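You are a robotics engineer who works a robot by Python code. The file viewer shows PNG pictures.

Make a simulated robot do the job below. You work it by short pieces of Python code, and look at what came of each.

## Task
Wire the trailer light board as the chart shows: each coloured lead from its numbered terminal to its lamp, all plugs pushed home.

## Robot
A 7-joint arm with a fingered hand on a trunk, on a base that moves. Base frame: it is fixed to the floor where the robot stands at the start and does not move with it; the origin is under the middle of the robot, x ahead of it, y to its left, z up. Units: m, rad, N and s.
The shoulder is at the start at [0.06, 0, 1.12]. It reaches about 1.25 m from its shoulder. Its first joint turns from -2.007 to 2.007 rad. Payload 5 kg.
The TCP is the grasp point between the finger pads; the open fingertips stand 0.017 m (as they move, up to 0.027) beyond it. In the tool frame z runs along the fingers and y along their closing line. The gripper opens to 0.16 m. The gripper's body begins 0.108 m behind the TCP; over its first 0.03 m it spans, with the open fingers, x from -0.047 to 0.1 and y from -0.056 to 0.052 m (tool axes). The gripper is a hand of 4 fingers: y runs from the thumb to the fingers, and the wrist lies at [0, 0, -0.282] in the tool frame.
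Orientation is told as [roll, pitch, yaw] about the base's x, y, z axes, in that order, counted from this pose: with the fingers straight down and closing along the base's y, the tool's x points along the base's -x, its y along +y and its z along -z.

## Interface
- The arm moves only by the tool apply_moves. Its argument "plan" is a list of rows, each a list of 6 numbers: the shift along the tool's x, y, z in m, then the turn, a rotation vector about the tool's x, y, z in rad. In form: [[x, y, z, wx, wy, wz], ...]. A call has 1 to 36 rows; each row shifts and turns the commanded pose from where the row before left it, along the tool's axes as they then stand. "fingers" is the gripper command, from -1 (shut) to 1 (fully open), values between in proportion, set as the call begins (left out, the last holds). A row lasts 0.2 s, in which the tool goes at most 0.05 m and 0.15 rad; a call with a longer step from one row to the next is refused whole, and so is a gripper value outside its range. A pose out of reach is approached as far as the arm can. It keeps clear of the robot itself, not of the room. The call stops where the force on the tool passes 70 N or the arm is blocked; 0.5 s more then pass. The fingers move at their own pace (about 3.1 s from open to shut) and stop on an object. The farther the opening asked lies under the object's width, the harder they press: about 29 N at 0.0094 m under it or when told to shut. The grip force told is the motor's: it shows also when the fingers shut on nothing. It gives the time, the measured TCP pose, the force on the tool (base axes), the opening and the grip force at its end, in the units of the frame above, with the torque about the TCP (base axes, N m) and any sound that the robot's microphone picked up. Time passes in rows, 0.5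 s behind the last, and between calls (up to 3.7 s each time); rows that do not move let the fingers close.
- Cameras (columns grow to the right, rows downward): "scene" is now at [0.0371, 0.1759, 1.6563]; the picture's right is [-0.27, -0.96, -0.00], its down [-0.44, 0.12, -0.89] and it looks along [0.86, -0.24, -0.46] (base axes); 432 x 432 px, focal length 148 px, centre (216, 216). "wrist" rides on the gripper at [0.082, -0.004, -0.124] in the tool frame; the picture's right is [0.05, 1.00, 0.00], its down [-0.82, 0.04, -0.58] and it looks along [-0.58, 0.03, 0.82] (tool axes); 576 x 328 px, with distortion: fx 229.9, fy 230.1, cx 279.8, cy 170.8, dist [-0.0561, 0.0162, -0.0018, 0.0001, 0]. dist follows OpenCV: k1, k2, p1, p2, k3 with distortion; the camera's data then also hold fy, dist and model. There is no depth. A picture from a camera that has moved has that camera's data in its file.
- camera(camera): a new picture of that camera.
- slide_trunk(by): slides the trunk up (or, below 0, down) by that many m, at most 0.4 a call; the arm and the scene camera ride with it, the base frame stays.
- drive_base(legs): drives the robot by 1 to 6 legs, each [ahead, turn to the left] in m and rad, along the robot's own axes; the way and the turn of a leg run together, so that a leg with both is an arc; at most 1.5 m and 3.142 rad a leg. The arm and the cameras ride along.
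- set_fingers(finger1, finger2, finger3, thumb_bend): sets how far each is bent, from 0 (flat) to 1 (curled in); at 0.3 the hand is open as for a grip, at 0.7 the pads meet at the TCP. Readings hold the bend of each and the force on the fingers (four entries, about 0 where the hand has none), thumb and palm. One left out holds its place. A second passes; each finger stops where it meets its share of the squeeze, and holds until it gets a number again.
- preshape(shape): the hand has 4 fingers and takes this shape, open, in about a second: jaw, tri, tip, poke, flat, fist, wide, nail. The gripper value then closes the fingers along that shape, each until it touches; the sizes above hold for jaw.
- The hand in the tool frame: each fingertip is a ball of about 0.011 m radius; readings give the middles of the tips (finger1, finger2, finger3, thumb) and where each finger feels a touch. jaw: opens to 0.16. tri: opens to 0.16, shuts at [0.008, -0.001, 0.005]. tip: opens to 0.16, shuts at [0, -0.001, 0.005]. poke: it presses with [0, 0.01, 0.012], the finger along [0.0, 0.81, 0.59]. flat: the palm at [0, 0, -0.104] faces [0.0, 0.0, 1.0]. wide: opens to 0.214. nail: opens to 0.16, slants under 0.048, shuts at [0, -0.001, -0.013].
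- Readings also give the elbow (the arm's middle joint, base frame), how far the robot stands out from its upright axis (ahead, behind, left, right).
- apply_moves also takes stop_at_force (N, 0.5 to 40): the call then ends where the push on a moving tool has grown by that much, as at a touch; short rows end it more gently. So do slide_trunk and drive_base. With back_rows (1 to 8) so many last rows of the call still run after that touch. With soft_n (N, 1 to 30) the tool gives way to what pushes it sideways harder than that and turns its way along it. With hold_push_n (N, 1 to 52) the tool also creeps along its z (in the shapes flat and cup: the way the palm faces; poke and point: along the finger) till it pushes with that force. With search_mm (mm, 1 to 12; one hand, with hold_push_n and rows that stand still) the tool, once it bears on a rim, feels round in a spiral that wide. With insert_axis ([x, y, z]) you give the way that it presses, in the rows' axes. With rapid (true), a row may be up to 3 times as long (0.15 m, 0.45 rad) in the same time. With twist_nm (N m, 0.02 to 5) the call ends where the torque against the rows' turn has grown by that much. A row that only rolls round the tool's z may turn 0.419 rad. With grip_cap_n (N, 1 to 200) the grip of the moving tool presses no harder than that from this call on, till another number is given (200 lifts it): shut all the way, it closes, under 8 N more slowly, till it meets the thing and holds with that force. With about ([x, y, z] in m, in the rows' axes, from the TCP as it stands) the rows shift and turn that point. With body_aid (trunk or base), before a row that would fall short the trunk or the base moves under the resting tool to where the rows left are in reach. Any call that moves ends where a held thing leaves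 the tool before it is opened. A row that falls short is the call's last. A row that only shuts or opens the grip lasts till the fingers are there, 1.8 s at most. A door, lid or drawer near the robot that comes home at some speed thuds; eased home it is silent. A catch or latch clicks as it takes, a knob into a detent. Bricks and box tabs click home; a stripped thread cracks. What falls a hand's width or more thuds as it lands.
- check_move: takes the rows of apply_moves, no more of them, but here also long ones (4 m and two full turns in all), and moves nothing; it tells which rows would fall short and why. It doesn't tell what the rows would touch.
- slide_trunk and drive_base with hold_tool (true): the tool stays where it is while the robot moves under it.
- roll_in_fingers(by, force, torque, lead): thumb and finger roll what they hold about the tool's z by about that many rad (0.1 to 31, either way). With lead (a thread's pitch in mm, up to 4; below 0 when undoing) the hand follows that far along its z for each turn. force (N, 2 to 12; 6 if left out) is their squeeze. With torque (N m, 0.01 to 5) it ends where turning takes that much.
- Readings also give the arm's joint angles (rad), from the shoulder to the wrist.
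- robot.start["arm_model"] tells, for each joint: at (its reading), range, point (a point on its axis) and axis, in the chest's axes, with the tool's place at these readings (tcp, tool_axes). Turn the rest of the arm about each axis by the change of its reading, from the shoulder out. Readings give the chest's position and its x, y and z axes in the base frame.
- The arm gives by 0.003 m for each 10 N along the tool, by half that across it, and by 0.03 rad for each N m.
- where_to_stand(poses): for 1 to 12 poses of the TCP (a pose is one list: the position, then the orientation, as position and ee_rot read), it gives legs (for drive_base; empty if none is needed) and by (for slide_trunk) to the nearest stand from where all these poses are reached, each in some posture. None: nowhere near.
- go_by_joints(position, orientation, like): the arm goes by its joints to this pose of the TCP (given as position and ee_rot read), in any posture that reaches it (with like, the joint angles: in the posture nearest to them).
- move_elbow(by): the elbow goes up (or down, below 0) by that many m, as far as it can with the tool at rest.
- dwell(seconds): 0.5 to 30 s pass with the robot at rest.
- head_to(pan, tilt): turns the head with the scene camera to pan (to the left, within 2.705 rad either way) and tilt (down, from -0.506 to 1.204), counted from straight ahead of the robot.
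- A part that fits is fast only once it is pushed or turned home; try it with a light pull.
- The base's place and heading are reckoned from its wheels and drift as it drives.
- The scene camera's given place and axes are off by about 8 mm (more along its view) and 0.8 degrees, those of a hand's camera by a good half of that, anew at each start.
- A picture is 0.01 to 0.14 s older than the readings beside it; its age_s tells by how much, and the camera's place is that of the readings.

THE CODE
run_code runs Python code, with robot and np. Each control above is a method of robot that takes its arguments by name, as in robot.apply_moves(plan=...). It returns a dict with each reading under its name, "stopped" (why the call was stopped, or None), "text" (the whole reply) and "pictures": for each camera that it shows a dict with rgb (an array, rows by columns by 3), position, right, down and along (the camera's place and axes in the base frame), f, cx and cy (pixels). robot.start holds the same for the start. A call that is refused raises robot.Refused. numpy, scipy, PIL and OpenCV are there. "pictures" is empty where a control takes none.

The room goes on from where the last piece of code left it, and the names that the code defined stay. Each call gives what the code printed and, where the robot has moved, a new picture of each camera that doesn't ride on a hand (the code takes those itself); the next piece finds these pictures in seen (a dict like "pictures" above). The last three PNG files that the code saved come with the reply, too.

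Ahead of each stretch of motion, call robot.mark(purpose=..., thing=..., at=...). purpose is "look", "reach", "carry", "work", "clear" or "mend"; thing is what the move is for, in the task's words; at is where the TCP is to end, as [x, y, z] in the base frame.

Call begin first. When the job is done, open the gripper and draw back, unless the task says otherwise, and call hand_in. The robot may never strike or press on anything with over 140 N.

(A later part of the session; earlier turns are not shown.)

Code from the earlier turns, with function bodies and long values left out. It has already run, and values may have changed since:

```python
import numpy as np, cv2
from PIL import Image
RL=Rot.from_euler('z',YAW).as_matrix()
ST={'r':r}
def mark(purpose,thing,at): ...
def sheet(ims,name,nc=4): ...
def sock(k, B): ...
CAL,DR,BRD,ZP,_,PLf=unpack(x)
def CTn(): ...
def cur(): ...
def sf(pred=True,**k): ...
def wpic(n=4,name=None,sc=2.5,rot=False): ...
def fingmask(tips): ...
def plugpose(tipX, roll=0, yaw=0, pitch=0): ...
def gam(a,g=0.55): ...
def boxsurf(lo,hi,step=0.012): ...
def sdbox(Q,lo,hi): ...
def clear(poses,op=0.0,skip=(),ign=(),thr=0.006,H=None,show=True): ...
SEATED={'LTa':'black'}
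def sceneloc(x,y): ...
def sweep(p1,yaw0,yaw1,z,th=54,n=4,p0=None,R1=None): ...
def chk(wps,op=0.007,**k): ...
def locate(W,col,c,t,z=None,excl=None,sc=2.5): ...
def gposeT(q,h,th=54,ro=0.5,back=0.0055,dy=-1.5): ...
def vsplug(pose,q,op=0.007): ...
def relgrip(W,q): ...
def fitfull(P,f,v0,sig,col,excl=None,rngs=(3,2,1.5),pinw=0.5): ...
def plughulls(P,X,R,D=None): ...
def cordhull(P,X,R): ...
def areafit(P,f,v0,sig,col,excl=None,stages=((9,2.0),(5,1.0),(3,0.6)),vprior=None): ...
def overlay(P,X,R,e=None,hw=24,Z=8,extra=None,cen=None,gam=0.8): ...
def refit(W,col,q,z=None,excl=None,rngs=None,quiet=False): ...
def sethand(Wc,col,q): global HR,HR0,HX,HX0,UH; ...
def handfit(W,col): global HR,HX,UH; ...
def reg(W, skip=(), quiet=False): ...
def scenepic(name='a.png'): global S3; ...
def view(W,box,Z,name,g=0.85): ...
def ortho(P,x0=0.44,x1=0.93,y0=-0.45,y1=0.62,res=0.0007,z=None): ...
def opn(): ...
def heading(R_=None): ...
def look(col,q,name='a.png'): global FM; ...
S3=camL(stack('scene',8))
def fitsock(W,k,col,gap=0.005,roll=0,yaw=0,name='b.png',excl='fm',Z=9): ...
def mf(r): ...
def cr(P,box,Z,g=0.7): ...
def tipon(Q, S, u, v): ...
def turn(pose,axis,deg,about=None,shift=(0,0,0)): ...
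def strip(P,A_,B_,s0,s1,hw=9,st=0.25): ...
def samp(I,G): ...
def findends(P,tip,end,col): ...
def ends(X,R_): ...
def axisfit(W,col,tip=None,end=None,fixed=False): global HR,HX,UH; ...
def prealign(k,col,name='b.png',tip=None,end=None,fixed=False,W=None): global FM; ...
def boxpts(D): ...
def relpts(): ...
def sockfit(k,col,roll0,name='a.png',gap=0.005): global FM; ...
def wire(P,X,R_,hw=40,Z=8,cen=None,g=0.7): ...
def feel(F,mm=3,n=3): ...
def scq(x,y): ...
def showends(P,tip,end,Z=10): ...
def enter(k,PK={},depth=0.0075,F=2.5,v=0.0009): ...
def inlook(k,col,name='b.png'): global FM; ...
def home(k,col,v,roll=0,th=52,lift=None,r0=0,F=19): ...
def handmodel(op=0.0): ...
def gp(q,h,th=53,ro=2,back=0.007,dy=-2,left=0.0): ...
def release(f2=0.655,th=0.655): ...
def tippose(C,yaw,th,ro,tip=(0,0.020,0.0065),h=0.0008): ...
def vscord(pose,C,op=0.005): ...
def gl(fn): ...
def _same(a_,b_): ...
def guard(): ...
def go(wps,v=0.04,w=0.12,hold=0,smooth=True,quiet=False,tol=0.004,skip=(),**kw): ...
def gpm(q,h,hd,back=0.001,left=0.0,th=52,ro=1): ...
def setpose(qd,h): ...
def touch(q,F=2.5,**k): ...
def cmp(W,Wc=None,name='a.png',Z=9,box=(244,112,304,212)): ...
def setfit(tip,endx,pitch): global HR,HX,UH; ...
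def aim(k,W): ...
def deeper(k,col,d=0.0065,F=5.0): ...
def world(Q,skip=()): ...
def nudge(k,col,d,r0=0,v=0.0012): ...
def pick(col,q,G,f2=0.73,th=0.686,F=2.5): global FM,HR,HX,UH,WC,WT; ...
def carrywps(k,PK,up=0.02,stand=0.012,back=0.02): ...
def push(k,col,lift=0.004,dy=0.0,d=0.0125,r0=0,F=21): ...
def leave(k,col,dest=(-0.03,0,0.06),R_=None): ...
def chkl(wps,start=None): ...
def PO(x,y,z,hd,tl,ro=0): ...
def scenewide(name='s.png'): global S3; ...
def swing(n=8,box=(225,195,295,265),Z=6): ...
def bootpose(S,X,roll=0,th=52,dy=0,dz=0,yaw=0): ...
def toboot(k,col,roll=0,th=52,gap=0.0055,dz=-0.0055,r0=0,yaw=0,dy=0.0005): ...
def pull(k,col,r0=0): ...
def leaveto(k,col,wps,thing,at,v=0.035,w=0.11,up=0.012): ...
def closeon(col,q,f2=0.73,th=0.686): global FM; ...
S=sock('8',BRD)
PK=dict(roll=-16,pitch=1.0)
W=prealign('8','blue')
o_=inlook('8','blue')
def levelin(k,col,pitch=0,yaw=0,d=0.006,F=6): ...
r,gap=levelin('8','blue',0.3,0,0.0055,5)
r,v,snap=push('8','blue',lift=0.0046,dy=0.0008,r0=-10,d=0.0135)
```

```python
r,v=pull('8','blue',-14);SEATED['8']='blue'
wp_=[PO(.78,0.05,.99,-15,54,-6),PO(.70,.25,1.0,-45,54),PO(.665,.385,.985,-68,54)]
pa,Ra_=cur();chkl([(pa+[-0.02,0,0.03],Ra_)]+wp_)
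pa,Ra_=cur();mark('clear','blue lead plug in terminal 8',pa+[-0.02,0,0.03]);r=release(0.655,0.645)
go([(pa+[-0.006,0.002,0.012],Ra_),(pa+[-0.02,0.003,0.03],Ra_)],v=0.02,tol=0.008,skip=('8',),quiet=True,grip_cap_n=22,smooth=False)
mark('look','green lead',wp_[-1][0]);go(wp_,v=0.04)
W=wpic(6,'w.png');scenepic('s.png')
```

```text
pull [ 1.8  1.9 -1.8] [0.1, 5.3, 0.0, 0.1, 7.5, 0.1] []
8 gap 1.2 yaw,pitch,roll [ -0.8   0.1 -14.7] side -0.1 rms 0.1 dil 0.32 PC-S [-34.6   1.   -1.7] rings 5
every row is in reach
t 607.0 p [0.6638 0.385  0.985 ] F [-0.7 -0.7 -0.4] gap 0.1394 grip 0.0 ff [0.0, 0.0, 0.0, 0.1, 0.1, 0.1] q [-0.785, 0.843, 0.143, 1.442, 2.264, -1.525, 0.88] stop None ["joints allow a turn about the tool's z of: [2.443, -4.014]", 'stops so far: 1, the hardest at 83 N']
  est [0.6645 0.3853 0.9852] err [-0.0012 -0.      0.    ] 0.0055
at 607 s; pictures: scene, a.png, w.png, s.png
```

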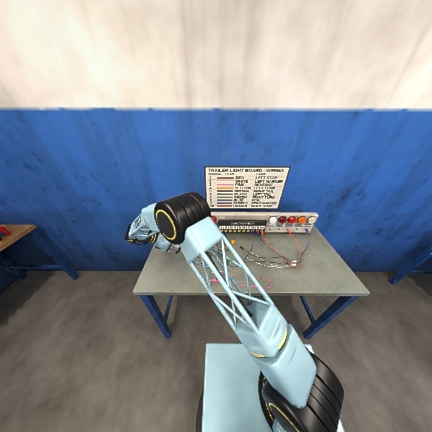

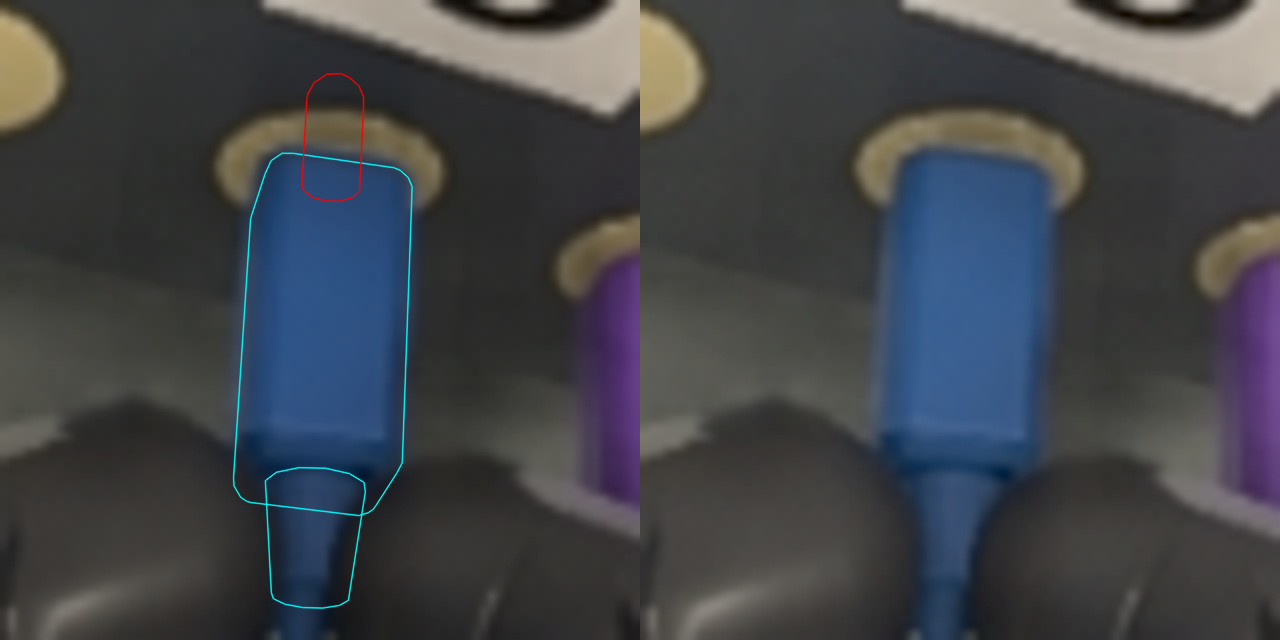

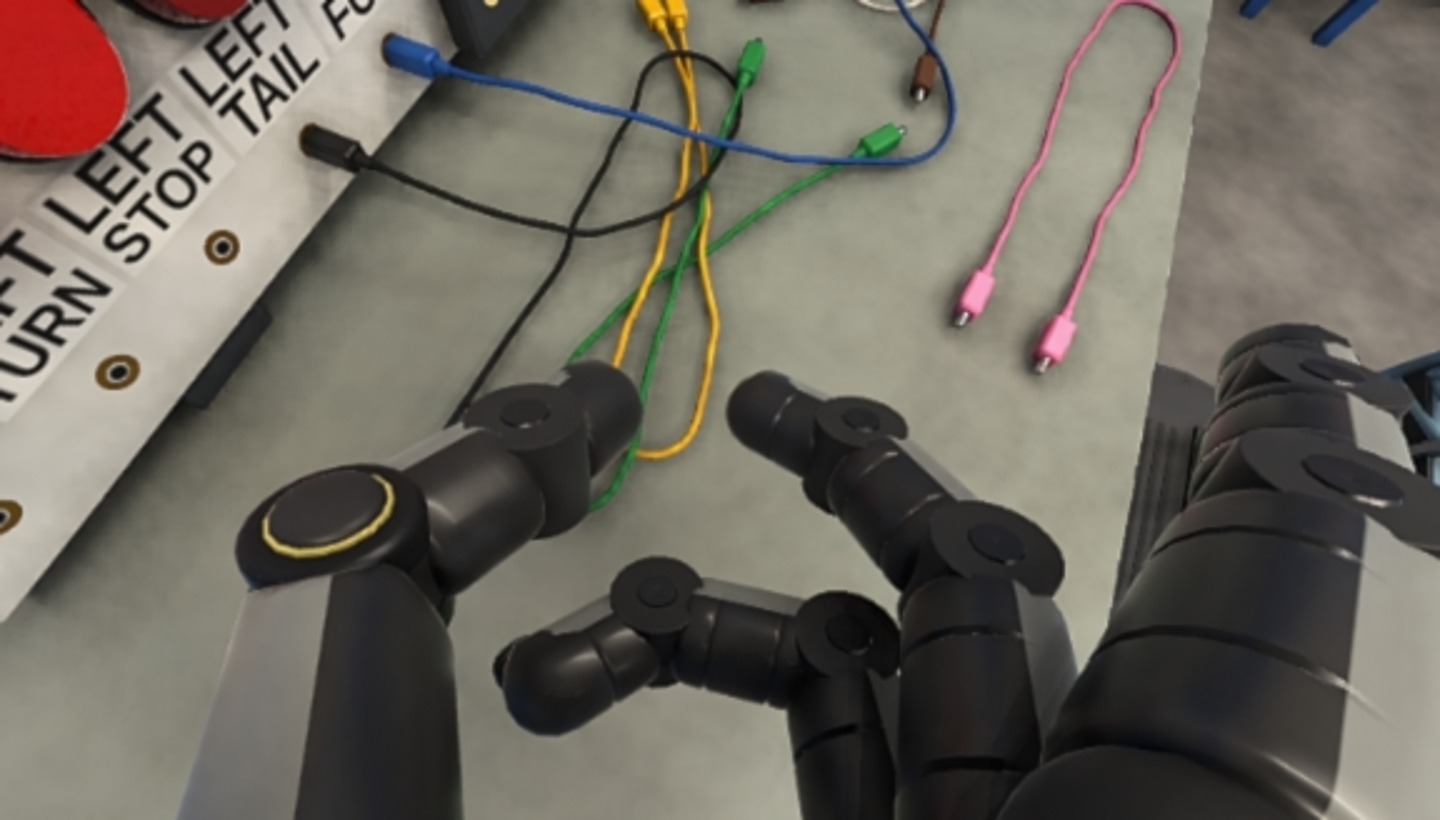

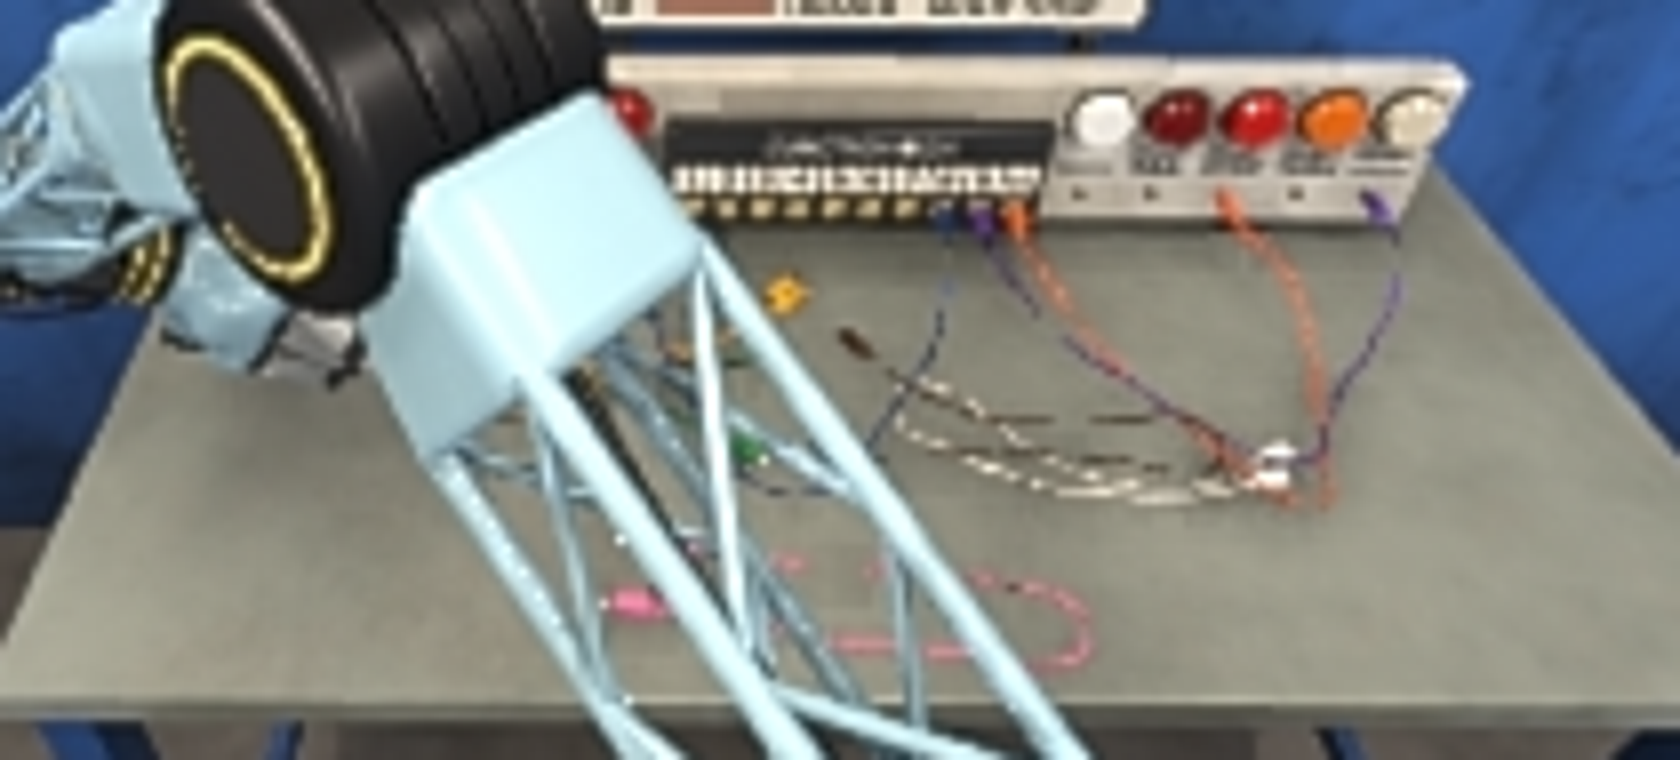

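```python
WG=wpic(10);view(WG,(215,0,335,120),11,'a.png',0.7);view(WG,(205,95,315,215),9,'b.png',0.7)
```

```text
at 607 s; pictures: a.png, b.png
```

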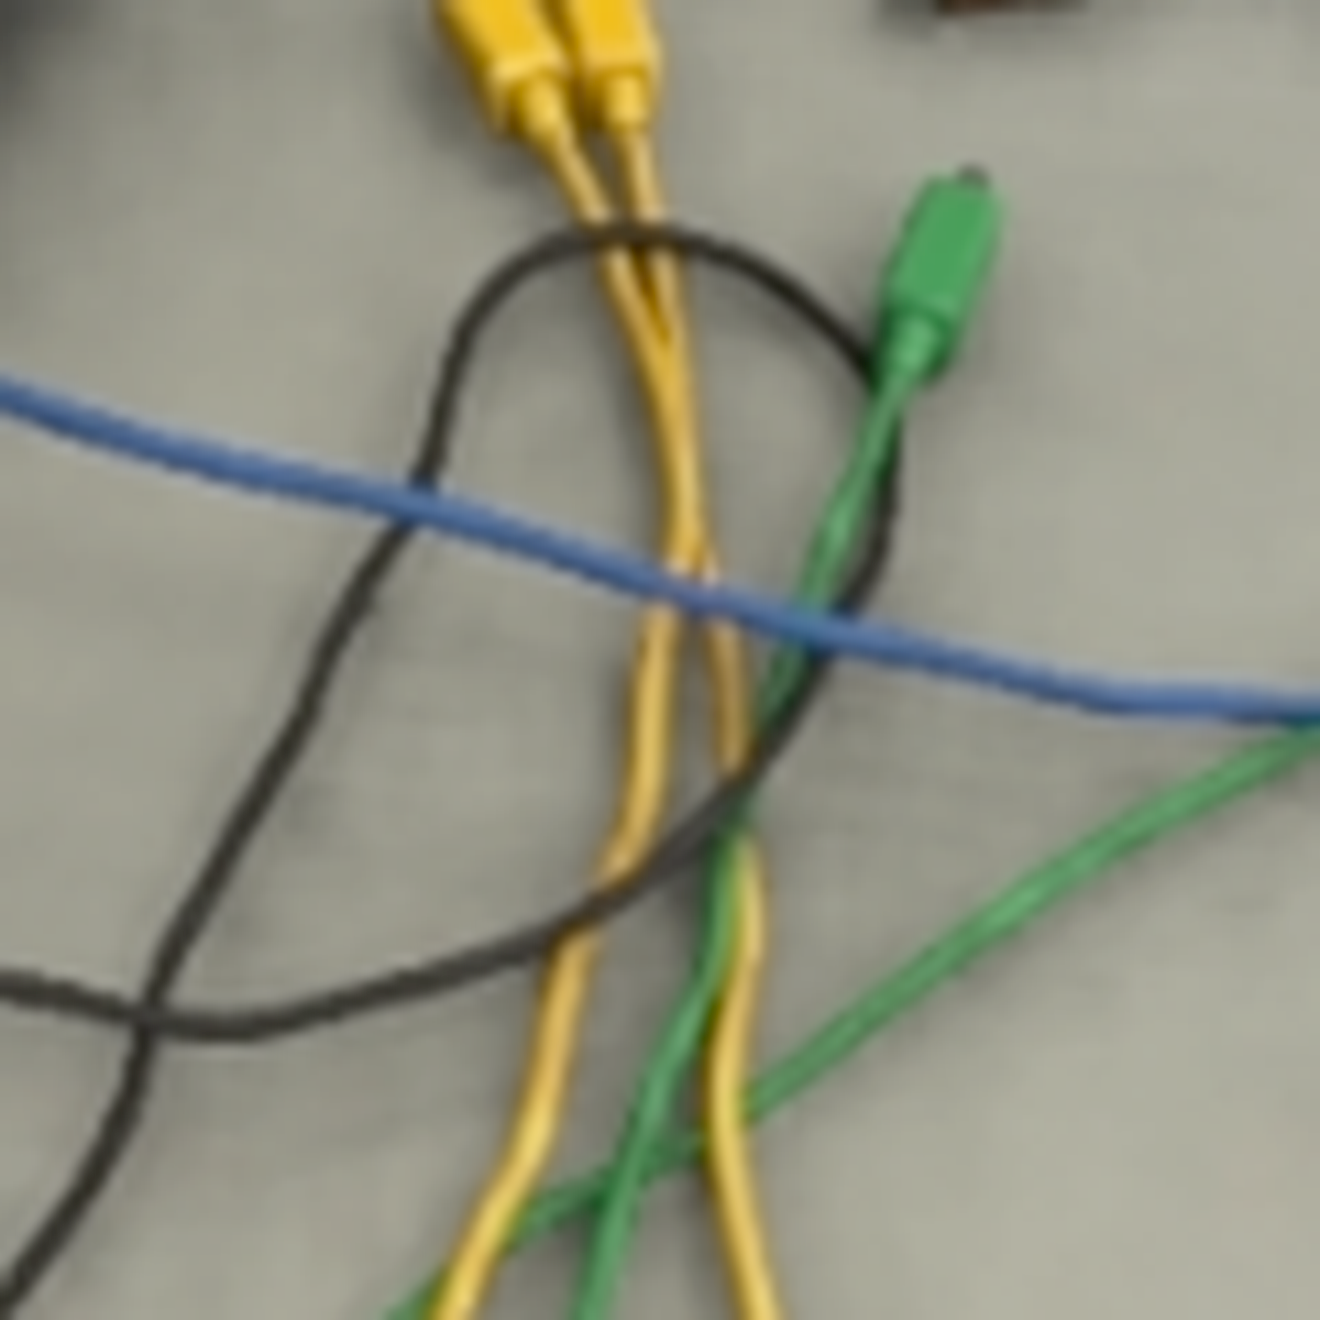

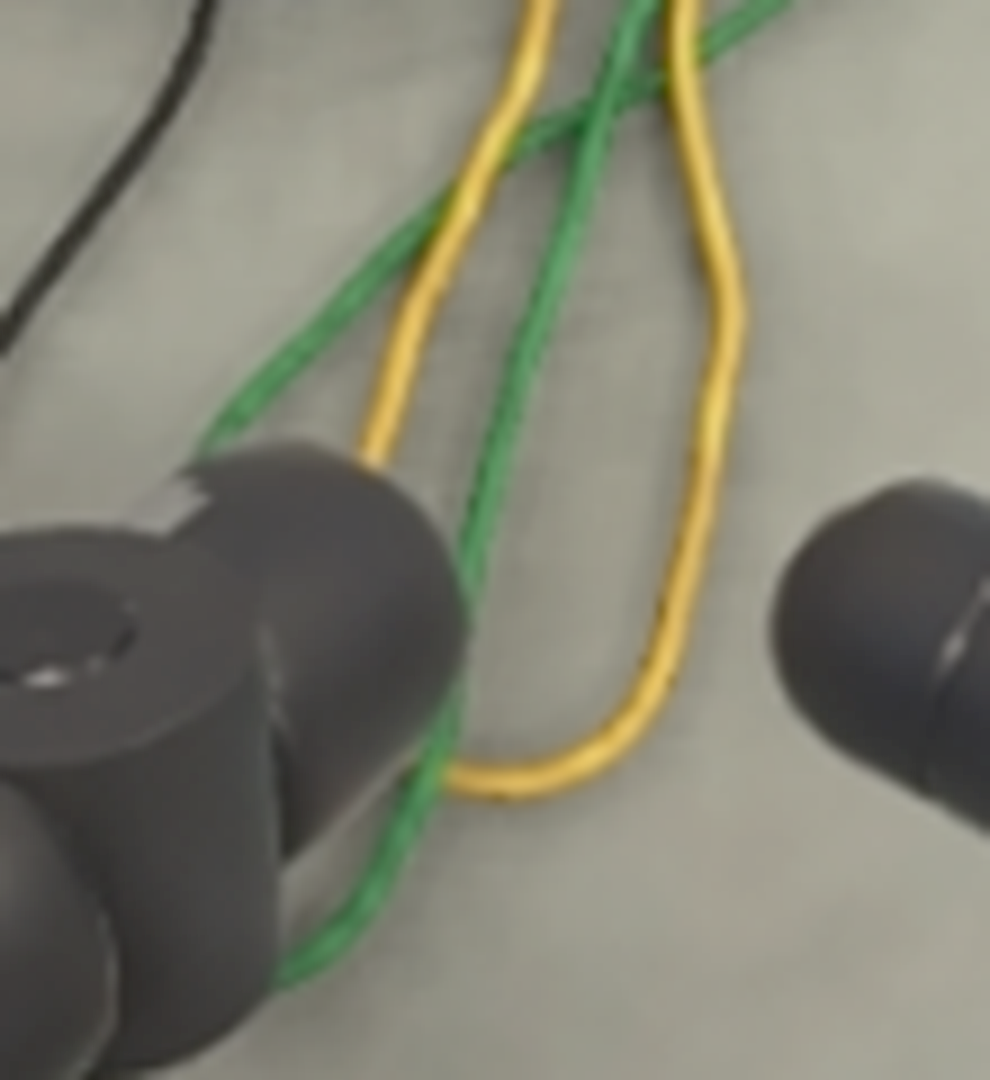

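```python
Qg,pose,o=reg(WG);im=ortho(Qg,0.52,0.90,0.0,0.50,0.00036);Image.fromarray(gam(im,0.75)).save('a.png')
qA,im=locate(WG,'green',(751,62),(759,38));qB,im=locate(WG,'green',(882,140),(905,129))
```

```text
reg ['LTu', 'LS'] res 0.04 shift mm [-0.6 -0.4 -0.2]
green [0.748  0.0927] -84.2 rms 0.08 dil 0.0
green [0.6478 0.1191] -125.1 rms 0.18 dil -0.63
at 607 s; pictures: a.png
```

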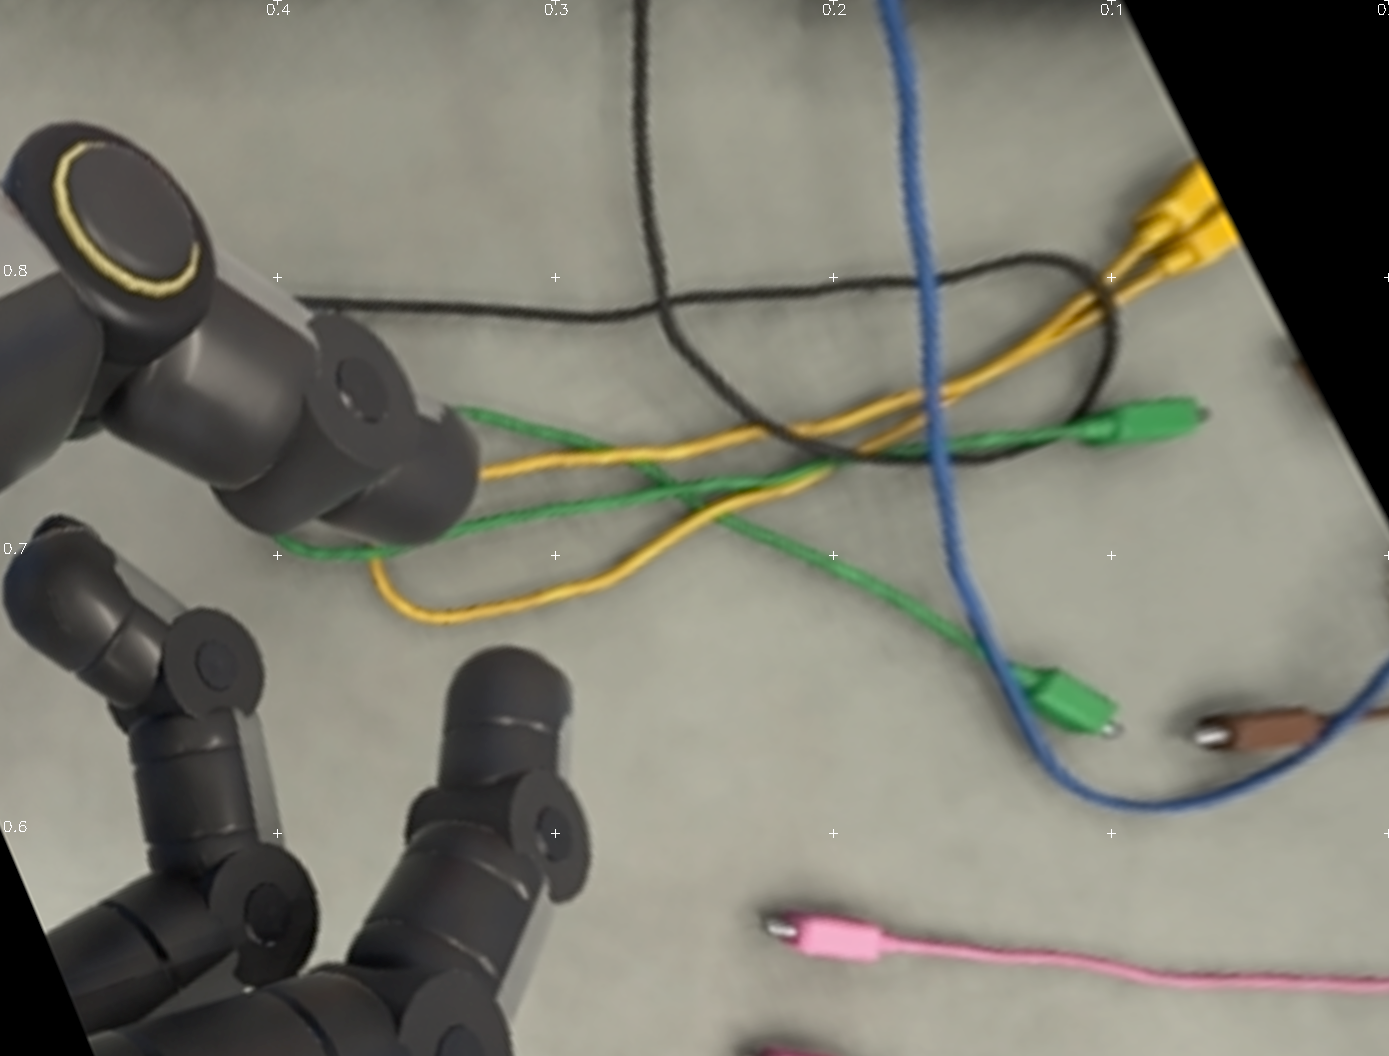

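```python
q=np.array([0.749,0.090,np.radians(-84)]);G=dict(th=49.5,ro=2,dy=-6,back=0.001)
P_=gp(q,0.04,**G);wp_=[(P_[0]+[-0.015,0.06,0.03],P_[1]),P_];chk(wp_+[gp(q,0,**G)],v=0.035)
mark('reach','green lead plug',gp(q,0,**G)[0]);go(wp_,v=0.035);W=wpic(4,'w.png')
```

```text
13 rows every row is in reach
clearance mm {'f2/table': (0.0, 12), 'f3/table': (8.1, 12), 'th/table': (-0.2, 12)}
t 609.8 p [0.7482 0.0943 0.8986] F [0.3 0.7 0. ] gap 0.1394 grip 0.1 ff [0.0, 0.1, 0.0, 0.0, 0.0, 0.0] q [-0.442, 0.857, -0.002, 1.606, 2.309, -1.251, 0.969] stop None ["joints allow a turn about the tool's z of: [2.443, -4.189]", 'stops so far: 1, the hardest at 83 N']
  est [0.7474 0.095  0.8986] err [ 0.0014 -0.0009  0.0011] 0.007
at 610 s; pictures: scene, w.png
```

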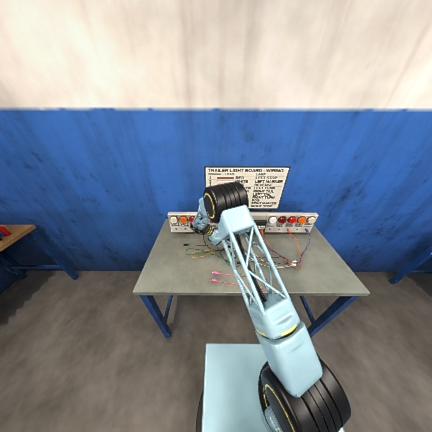

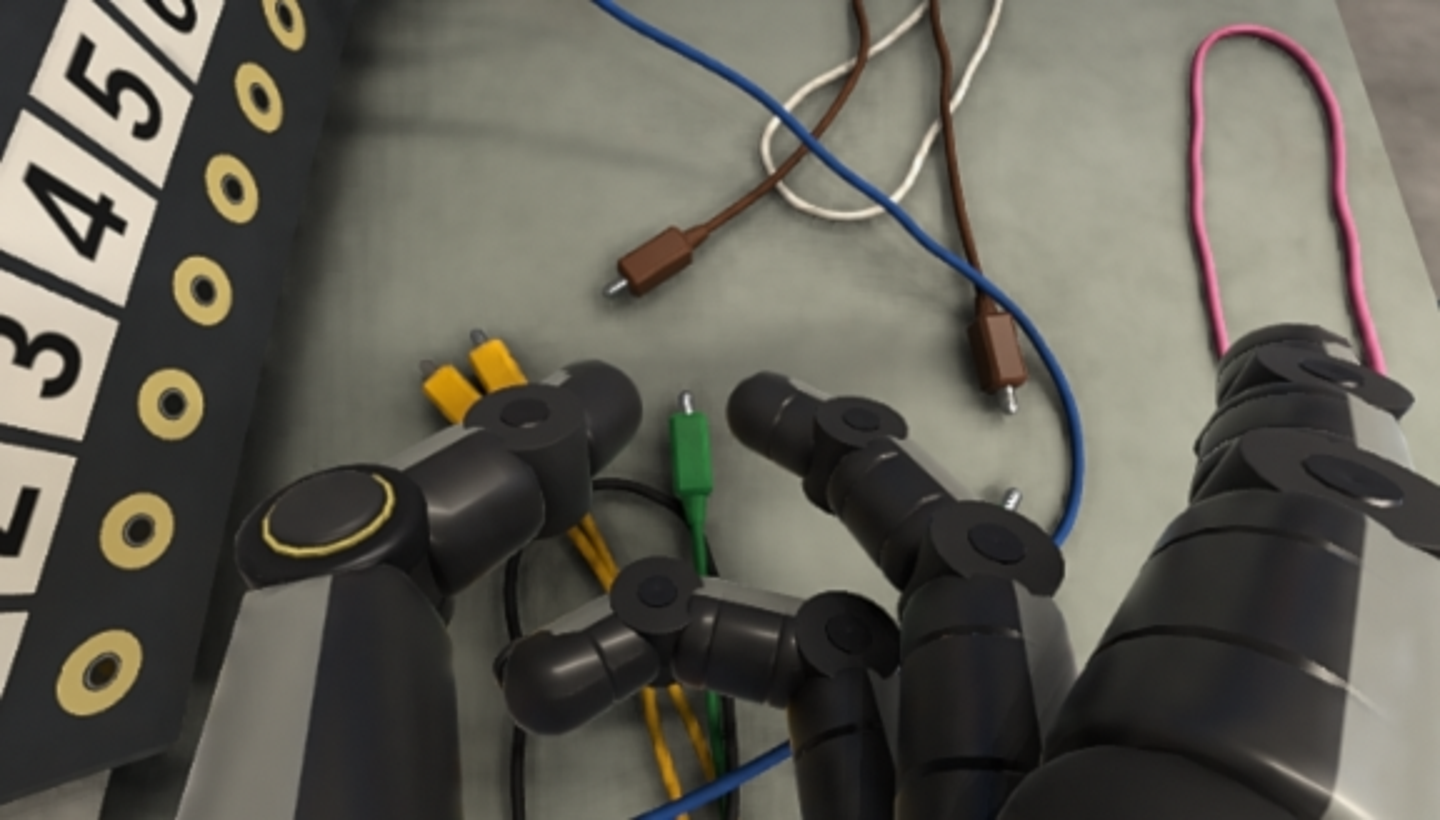

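```python
FM=fingmask(ST['r']['fingertips']);q,im=locate(W,'green',(691,455),(686,395),excl=FM)
G=dict(th=50,ro=2,dy=-6,back=-0.0005)
q,r=pick('green',q,G)
```

```text
green [0.7479 0.0922] -84.1 rms 0.08 dil 0.42
green [0.7486 0.0927] -83.2 rms 0.11 dil 0.58
pinch: ahead, left, above table mm [ 0.2 -0.4 20. ] hand yaw -7.0
touch 13.0 [0.0, 0.5, 0.0, 0.0, 0.0, 0.0] [-0.6 -0.6  0.7]
t 614.6 p [0.7446 0.0961 0.8576] F [ 0.8 -0.5  1.1] gap 0.1314 grip 11.9 ff [0.0, 11.0, 0.0, 0.1, 12.1, 0.0] q [-0.445, 0.92, 0.0, 1.597, 2.292, -1.22, 1.007] stop None ['mean force: [0.15, 0.16, 1.75]', 'touch: [-, [-0.001, 0.0069, 0.0048], -, [-0.0014, -0.0066, 0.0079]]', 'stops so far: 1, the hardest at 83 N']
   [[0.0302, 0.1258, -0.0167], [-0.0001, 0.0145, 0.0046], [-0.0295, -0.0262, -0.0535], [-0.0006, -0.0144, 0.0049]] [0.0, 0.68, 1.0, 0.69]
pinch: ahead, left, above table mm [ 0.4  3.1 12.6] hand yaw -7.3
green [0.7455 0.0924] -82.1 rms 0.12 dil 0.46
ends [274.  134.3] [280.5 201.4] len 67.48 slide,side [-0.5 -0.1] yaw,pitch [-0.2  1. ]
at 615 s; pictures: scene, a.png
```

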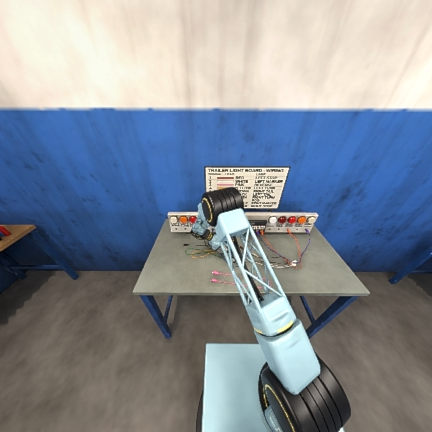

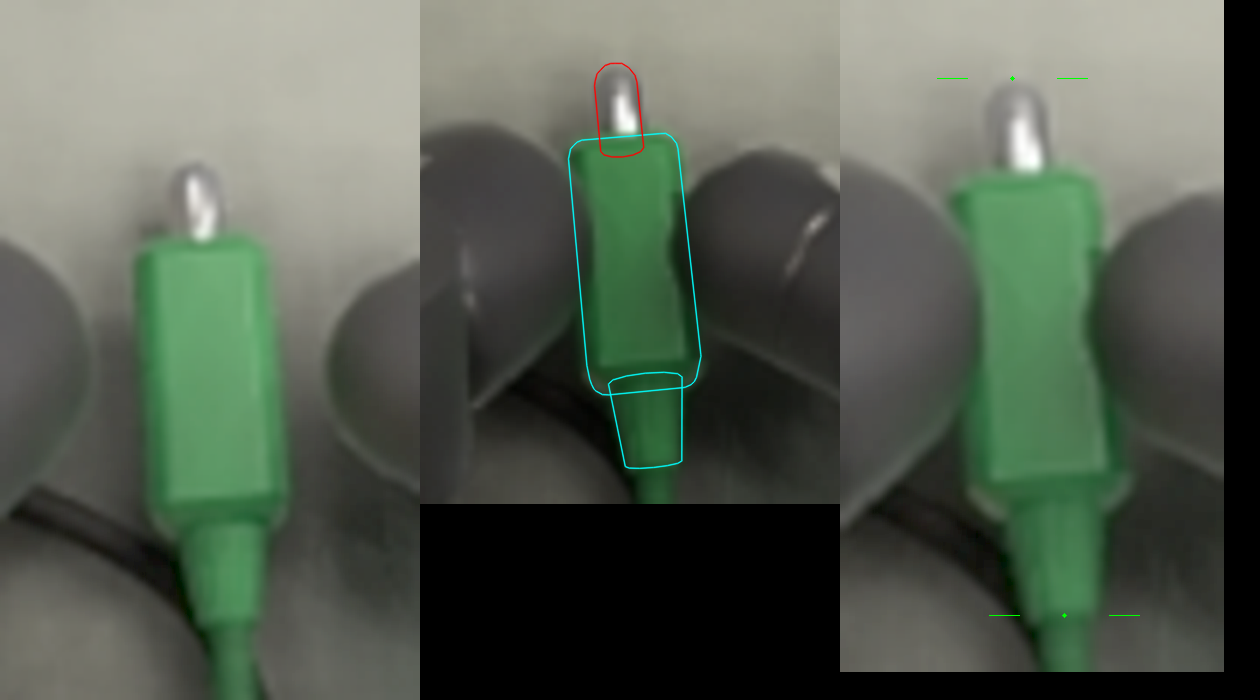

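```python
LIFT=[PO(.745,.085,.90,-88,52),PO(.74,.03,1.03,-85,60),PO(.745,-.05,1.20,-70,72),PO(.76,-.16,1.38,-50,86),PO(.79,-.30,1.53,-30,97),PO(.84,-.42,1.60,-20,100)]
LAY=[PO(.85,-.425,1.545,-20,99),PO(.85,-.425,1.512,-20,98),PO(.71,-.38,1.37,-20,85),PO(.65,-.22,1.19,-15,68),PO(.70,-.06,1.02,-10,54),PO(.80,-.015,.89,-8,52),PO(.82,-.012,.86,-7,52)]
chkl(LIFT+LAY)
mark('carry','green lead out of the tangle',LAY[-1][0])
r=go(LIFT[:1],v=0.012,quiet=True,grip_cap_n=18);print(r['finger forces'])
if r['finger forces'][1]>3:
    r=go(LIFT[1:3],v=0.025,w=0.08)
scenewide();W=wpic(4,'w.png')
```

```text
every row is in reach
[0.1, 11.9, 0.0, 0.0, 11.3, 0.1]
t 620.1 p [ 0.746  -0.0504  1.1999] F [ 0.8  0.8 -0.2] gap 0.1308 grip 11.8 ff [0.0, 11.8, 0.0, 0.1, 11.5, 0.0] q [-0.445, 0.403, -0.131, 1.899, 1.829, -1.307, 0.689] stop None ['touch: [-, [-0.0011, 0.0077, 0.0045], -, [-0.0008, -0.0047, 0.0054]]', "joints allow a turn about the tool's z of: [2.269, -3.665]", 'stops so far: 1, the hardest at 83 N']
  est [ 0.7459 -0.0508  1.1998] err [ 0.001  -0.0004 -0.0001] 0.0041
at 620 s; pictures: scene, s.png, w.png
```

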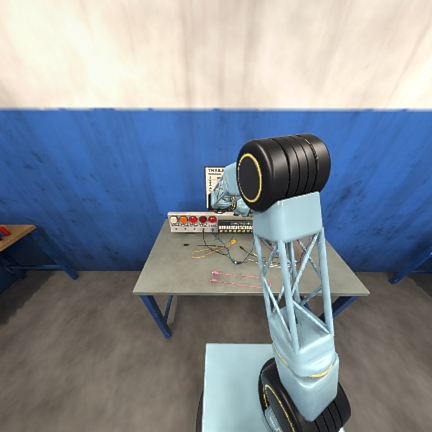

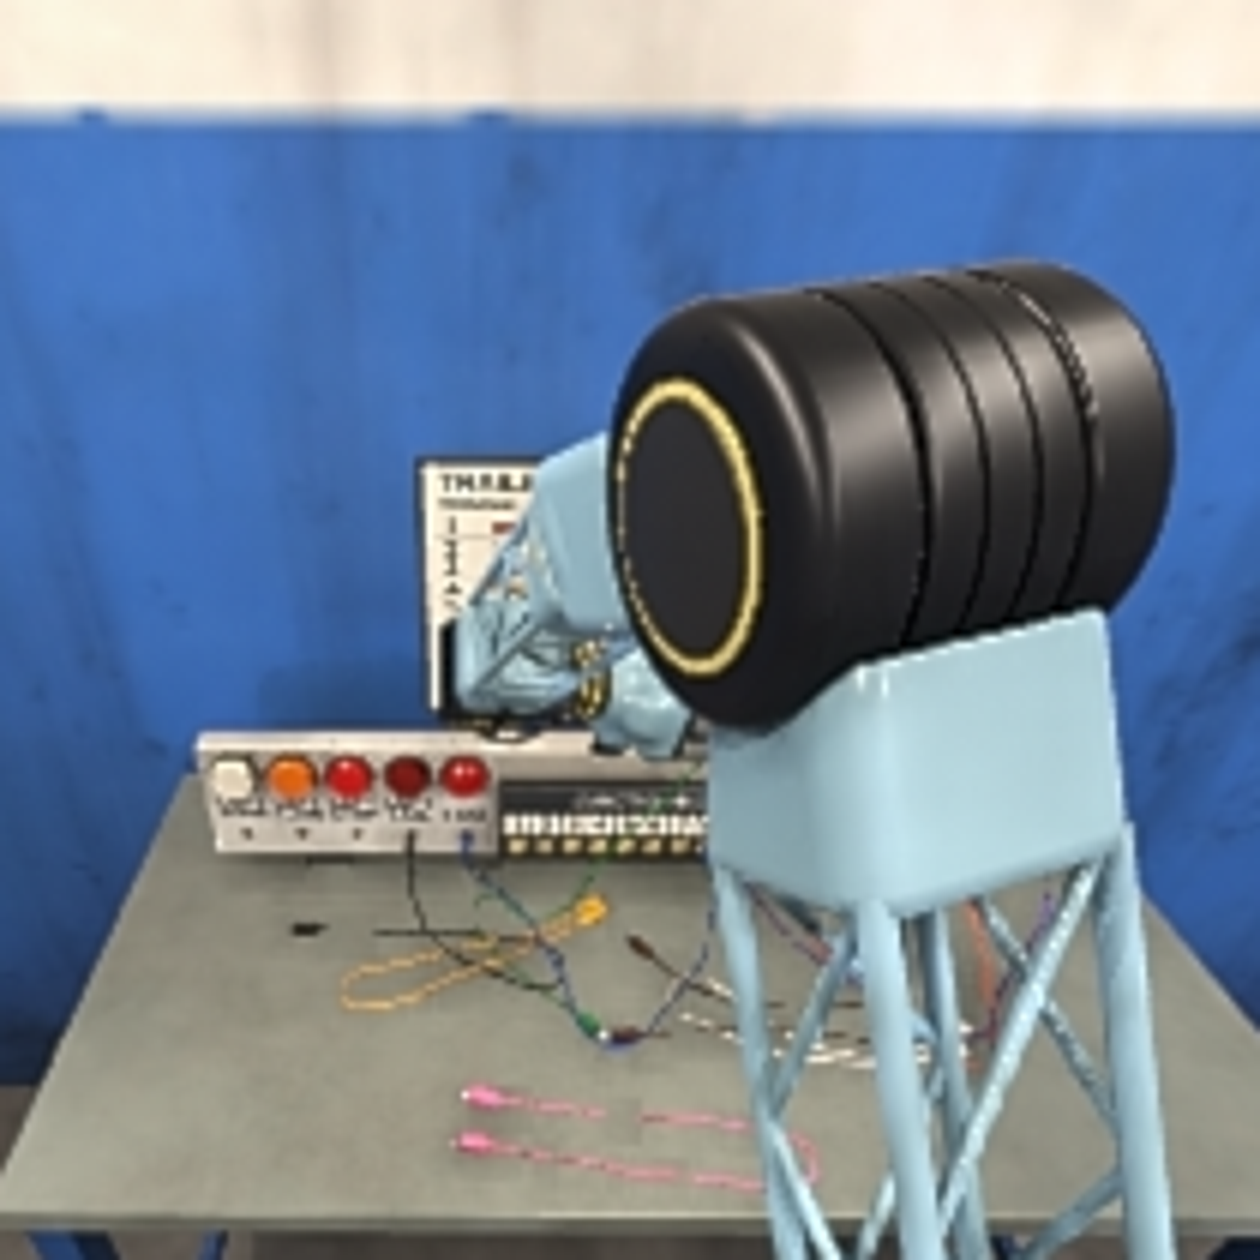

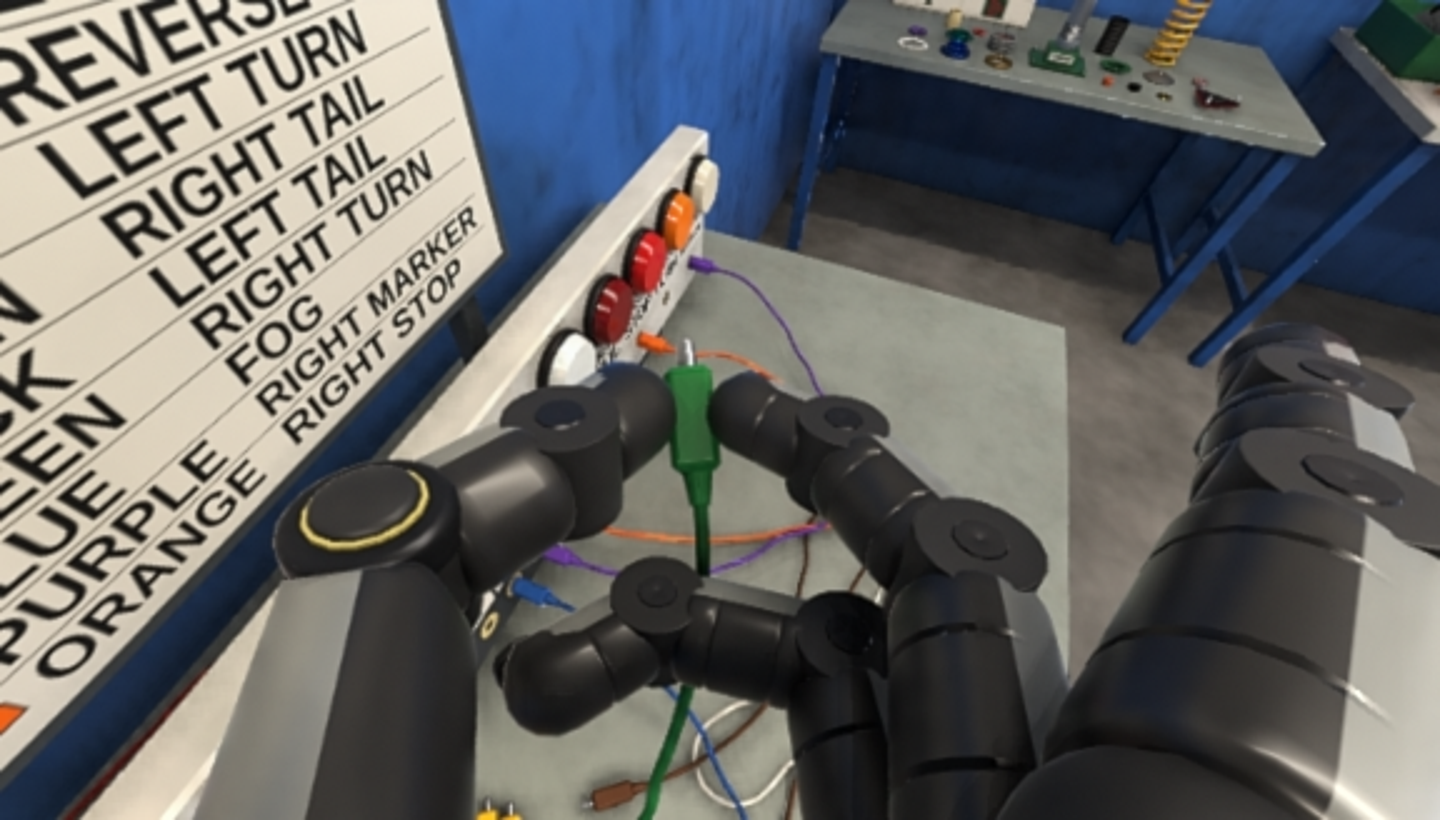

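```python
a1=cr(S3,(185,220,265,275),10,0.8)
r=go(LIFT[3:4],v=0.02,w=0.08);scenewide()
sheet([a1,cr(S3,(185,220,265,275),10,0.8)],'a.png')
```

```text
t 623.3 p [ 0.7584 -0.1608  1.3791] F [ 0.1 -0.8 -0.3] gap 0.1303 grip 11.5 ff [0.0, 11.7, 0.1, 0.1, 11.3, 0.1] q [-0.33, 0.096, -0.232, 2.046, 1.3, -1.018, 0.634] stop None ['touch: [-, [-0.0009, 0.0078, 0.0044], -, [-0.0012, -0.0042, 0.0056]]', "joints allow a turn about the tool's z of: [2.269, -3.491]", 'stops so far: 1, the hardest at 83 N']
  est [ 0.7593 -0.1602  1.3794] err [-0.0016 -0.0008 -0.0009] 0.0048
at 624 s; pictures: scene, s.png, a.png
```

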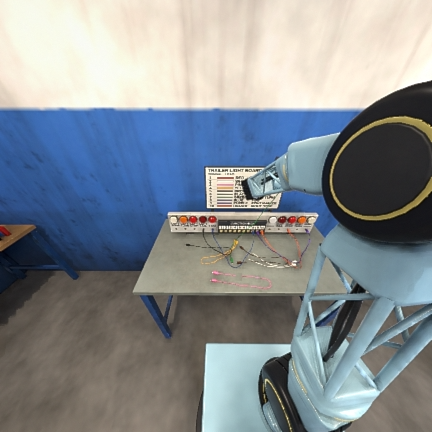

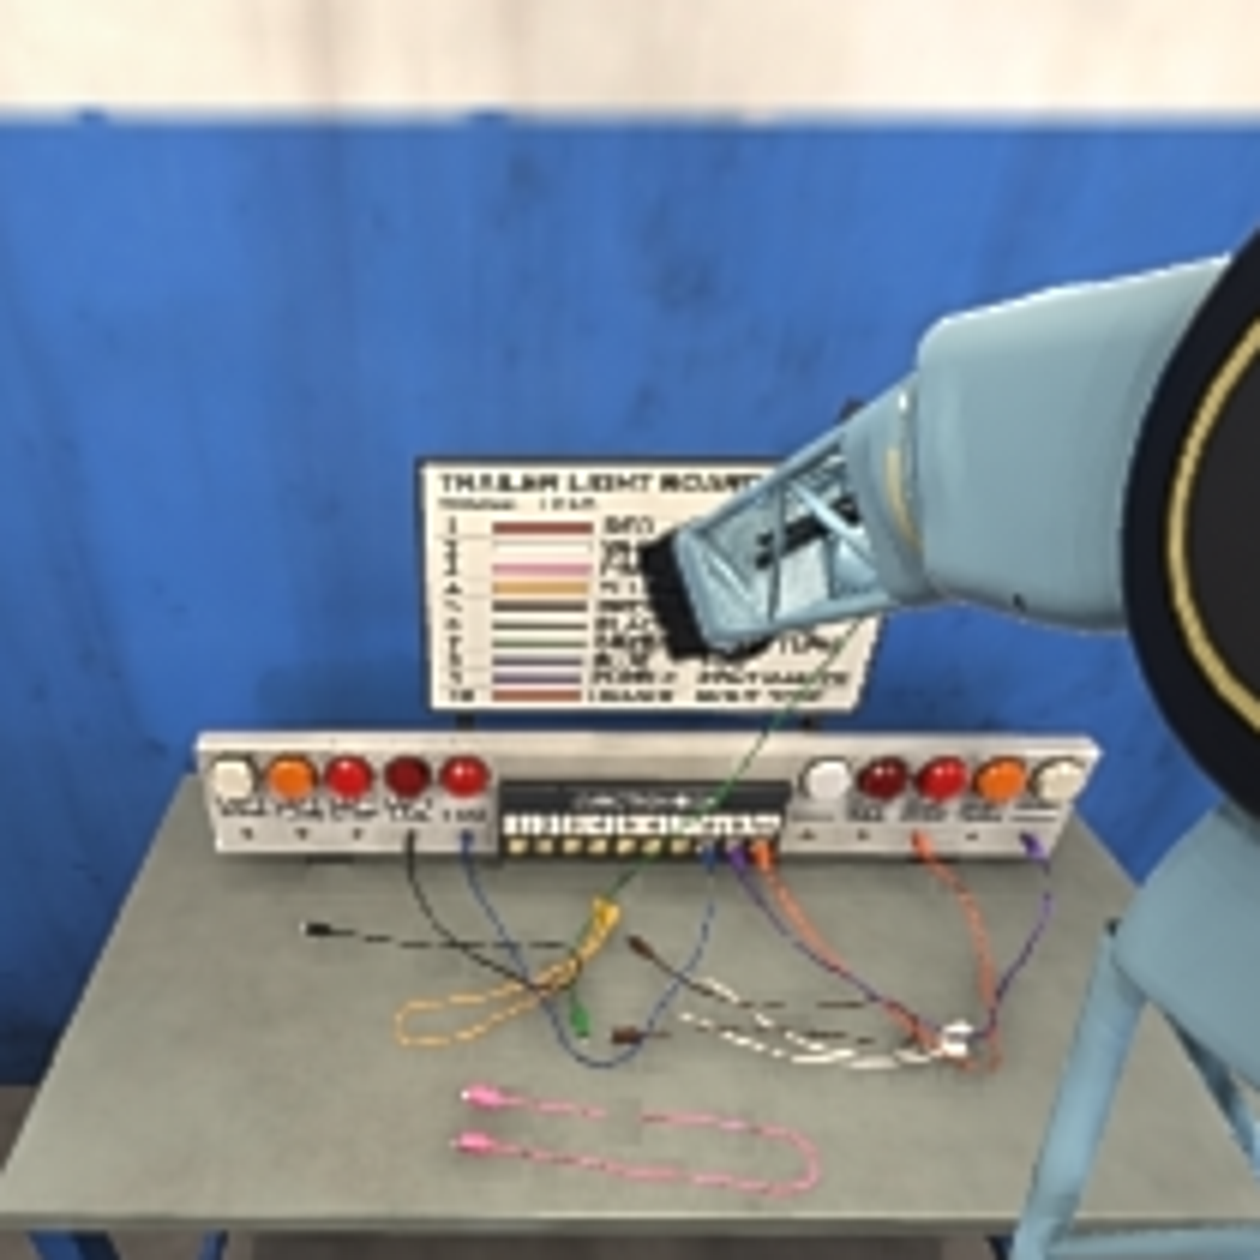

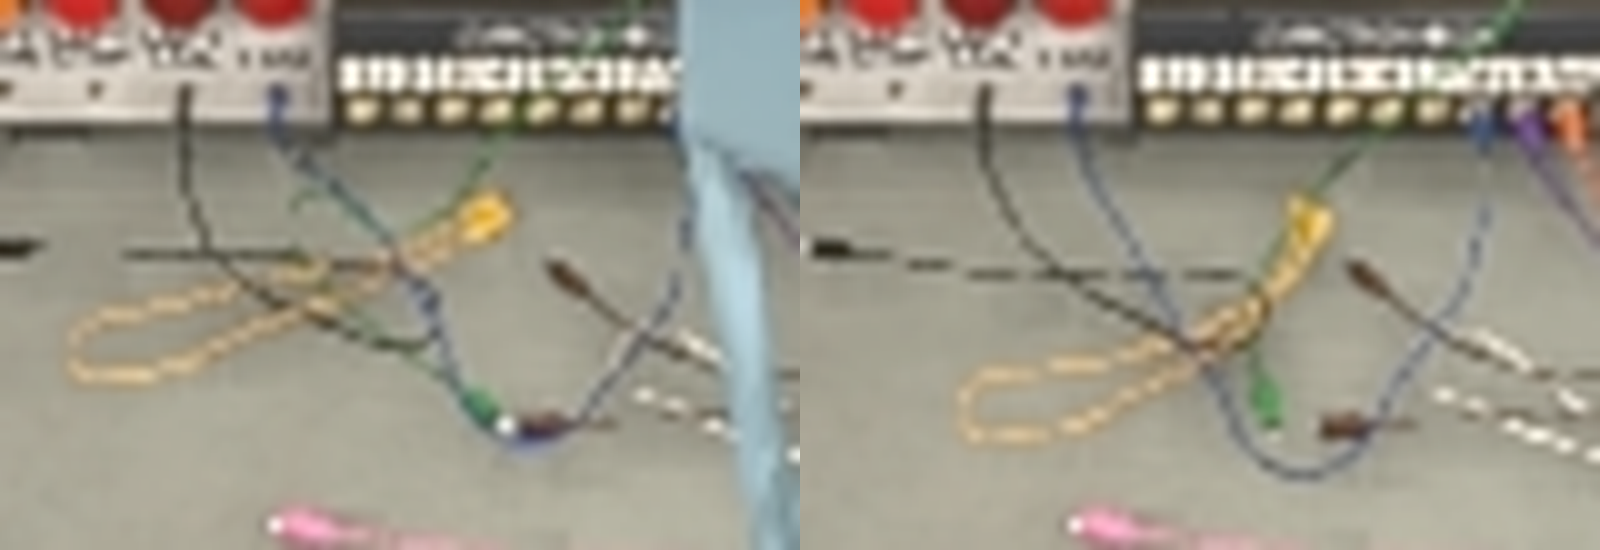

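```python
r=go([PO(.775,-.15,1.50,-40,95),PO(.80,-.17,1.60,-30,100)],v=0.016,w=0.06);scenewide()
```

```text
t 628.7 p [ 0.8002 -0.1696  1.6011] F [-0.4 -0.2 -0.8] gap 0.13 grip 11.5 ff [0.0, 11.7, 0.0, 0.0, 10.8, 0.0] q [-0.241, -0.042, -0.295, 1.852, 0.848, -0.623, 0.724] stop None ['touch: [-, [-0.0008, 0.0079, 0.0061], -, [-0.0016, -0.0043, 0.0064]]', "joints allow a turn about the tool's z of: [2.269, -3.665]", 'stops so far: 1, the hardest at 83 N']
  est [ 0.8008 -0.1694  1.6007] err [0.0002 0.0004 0.0011] 0.0051
at 630 s; pictures: scene, s.png
```

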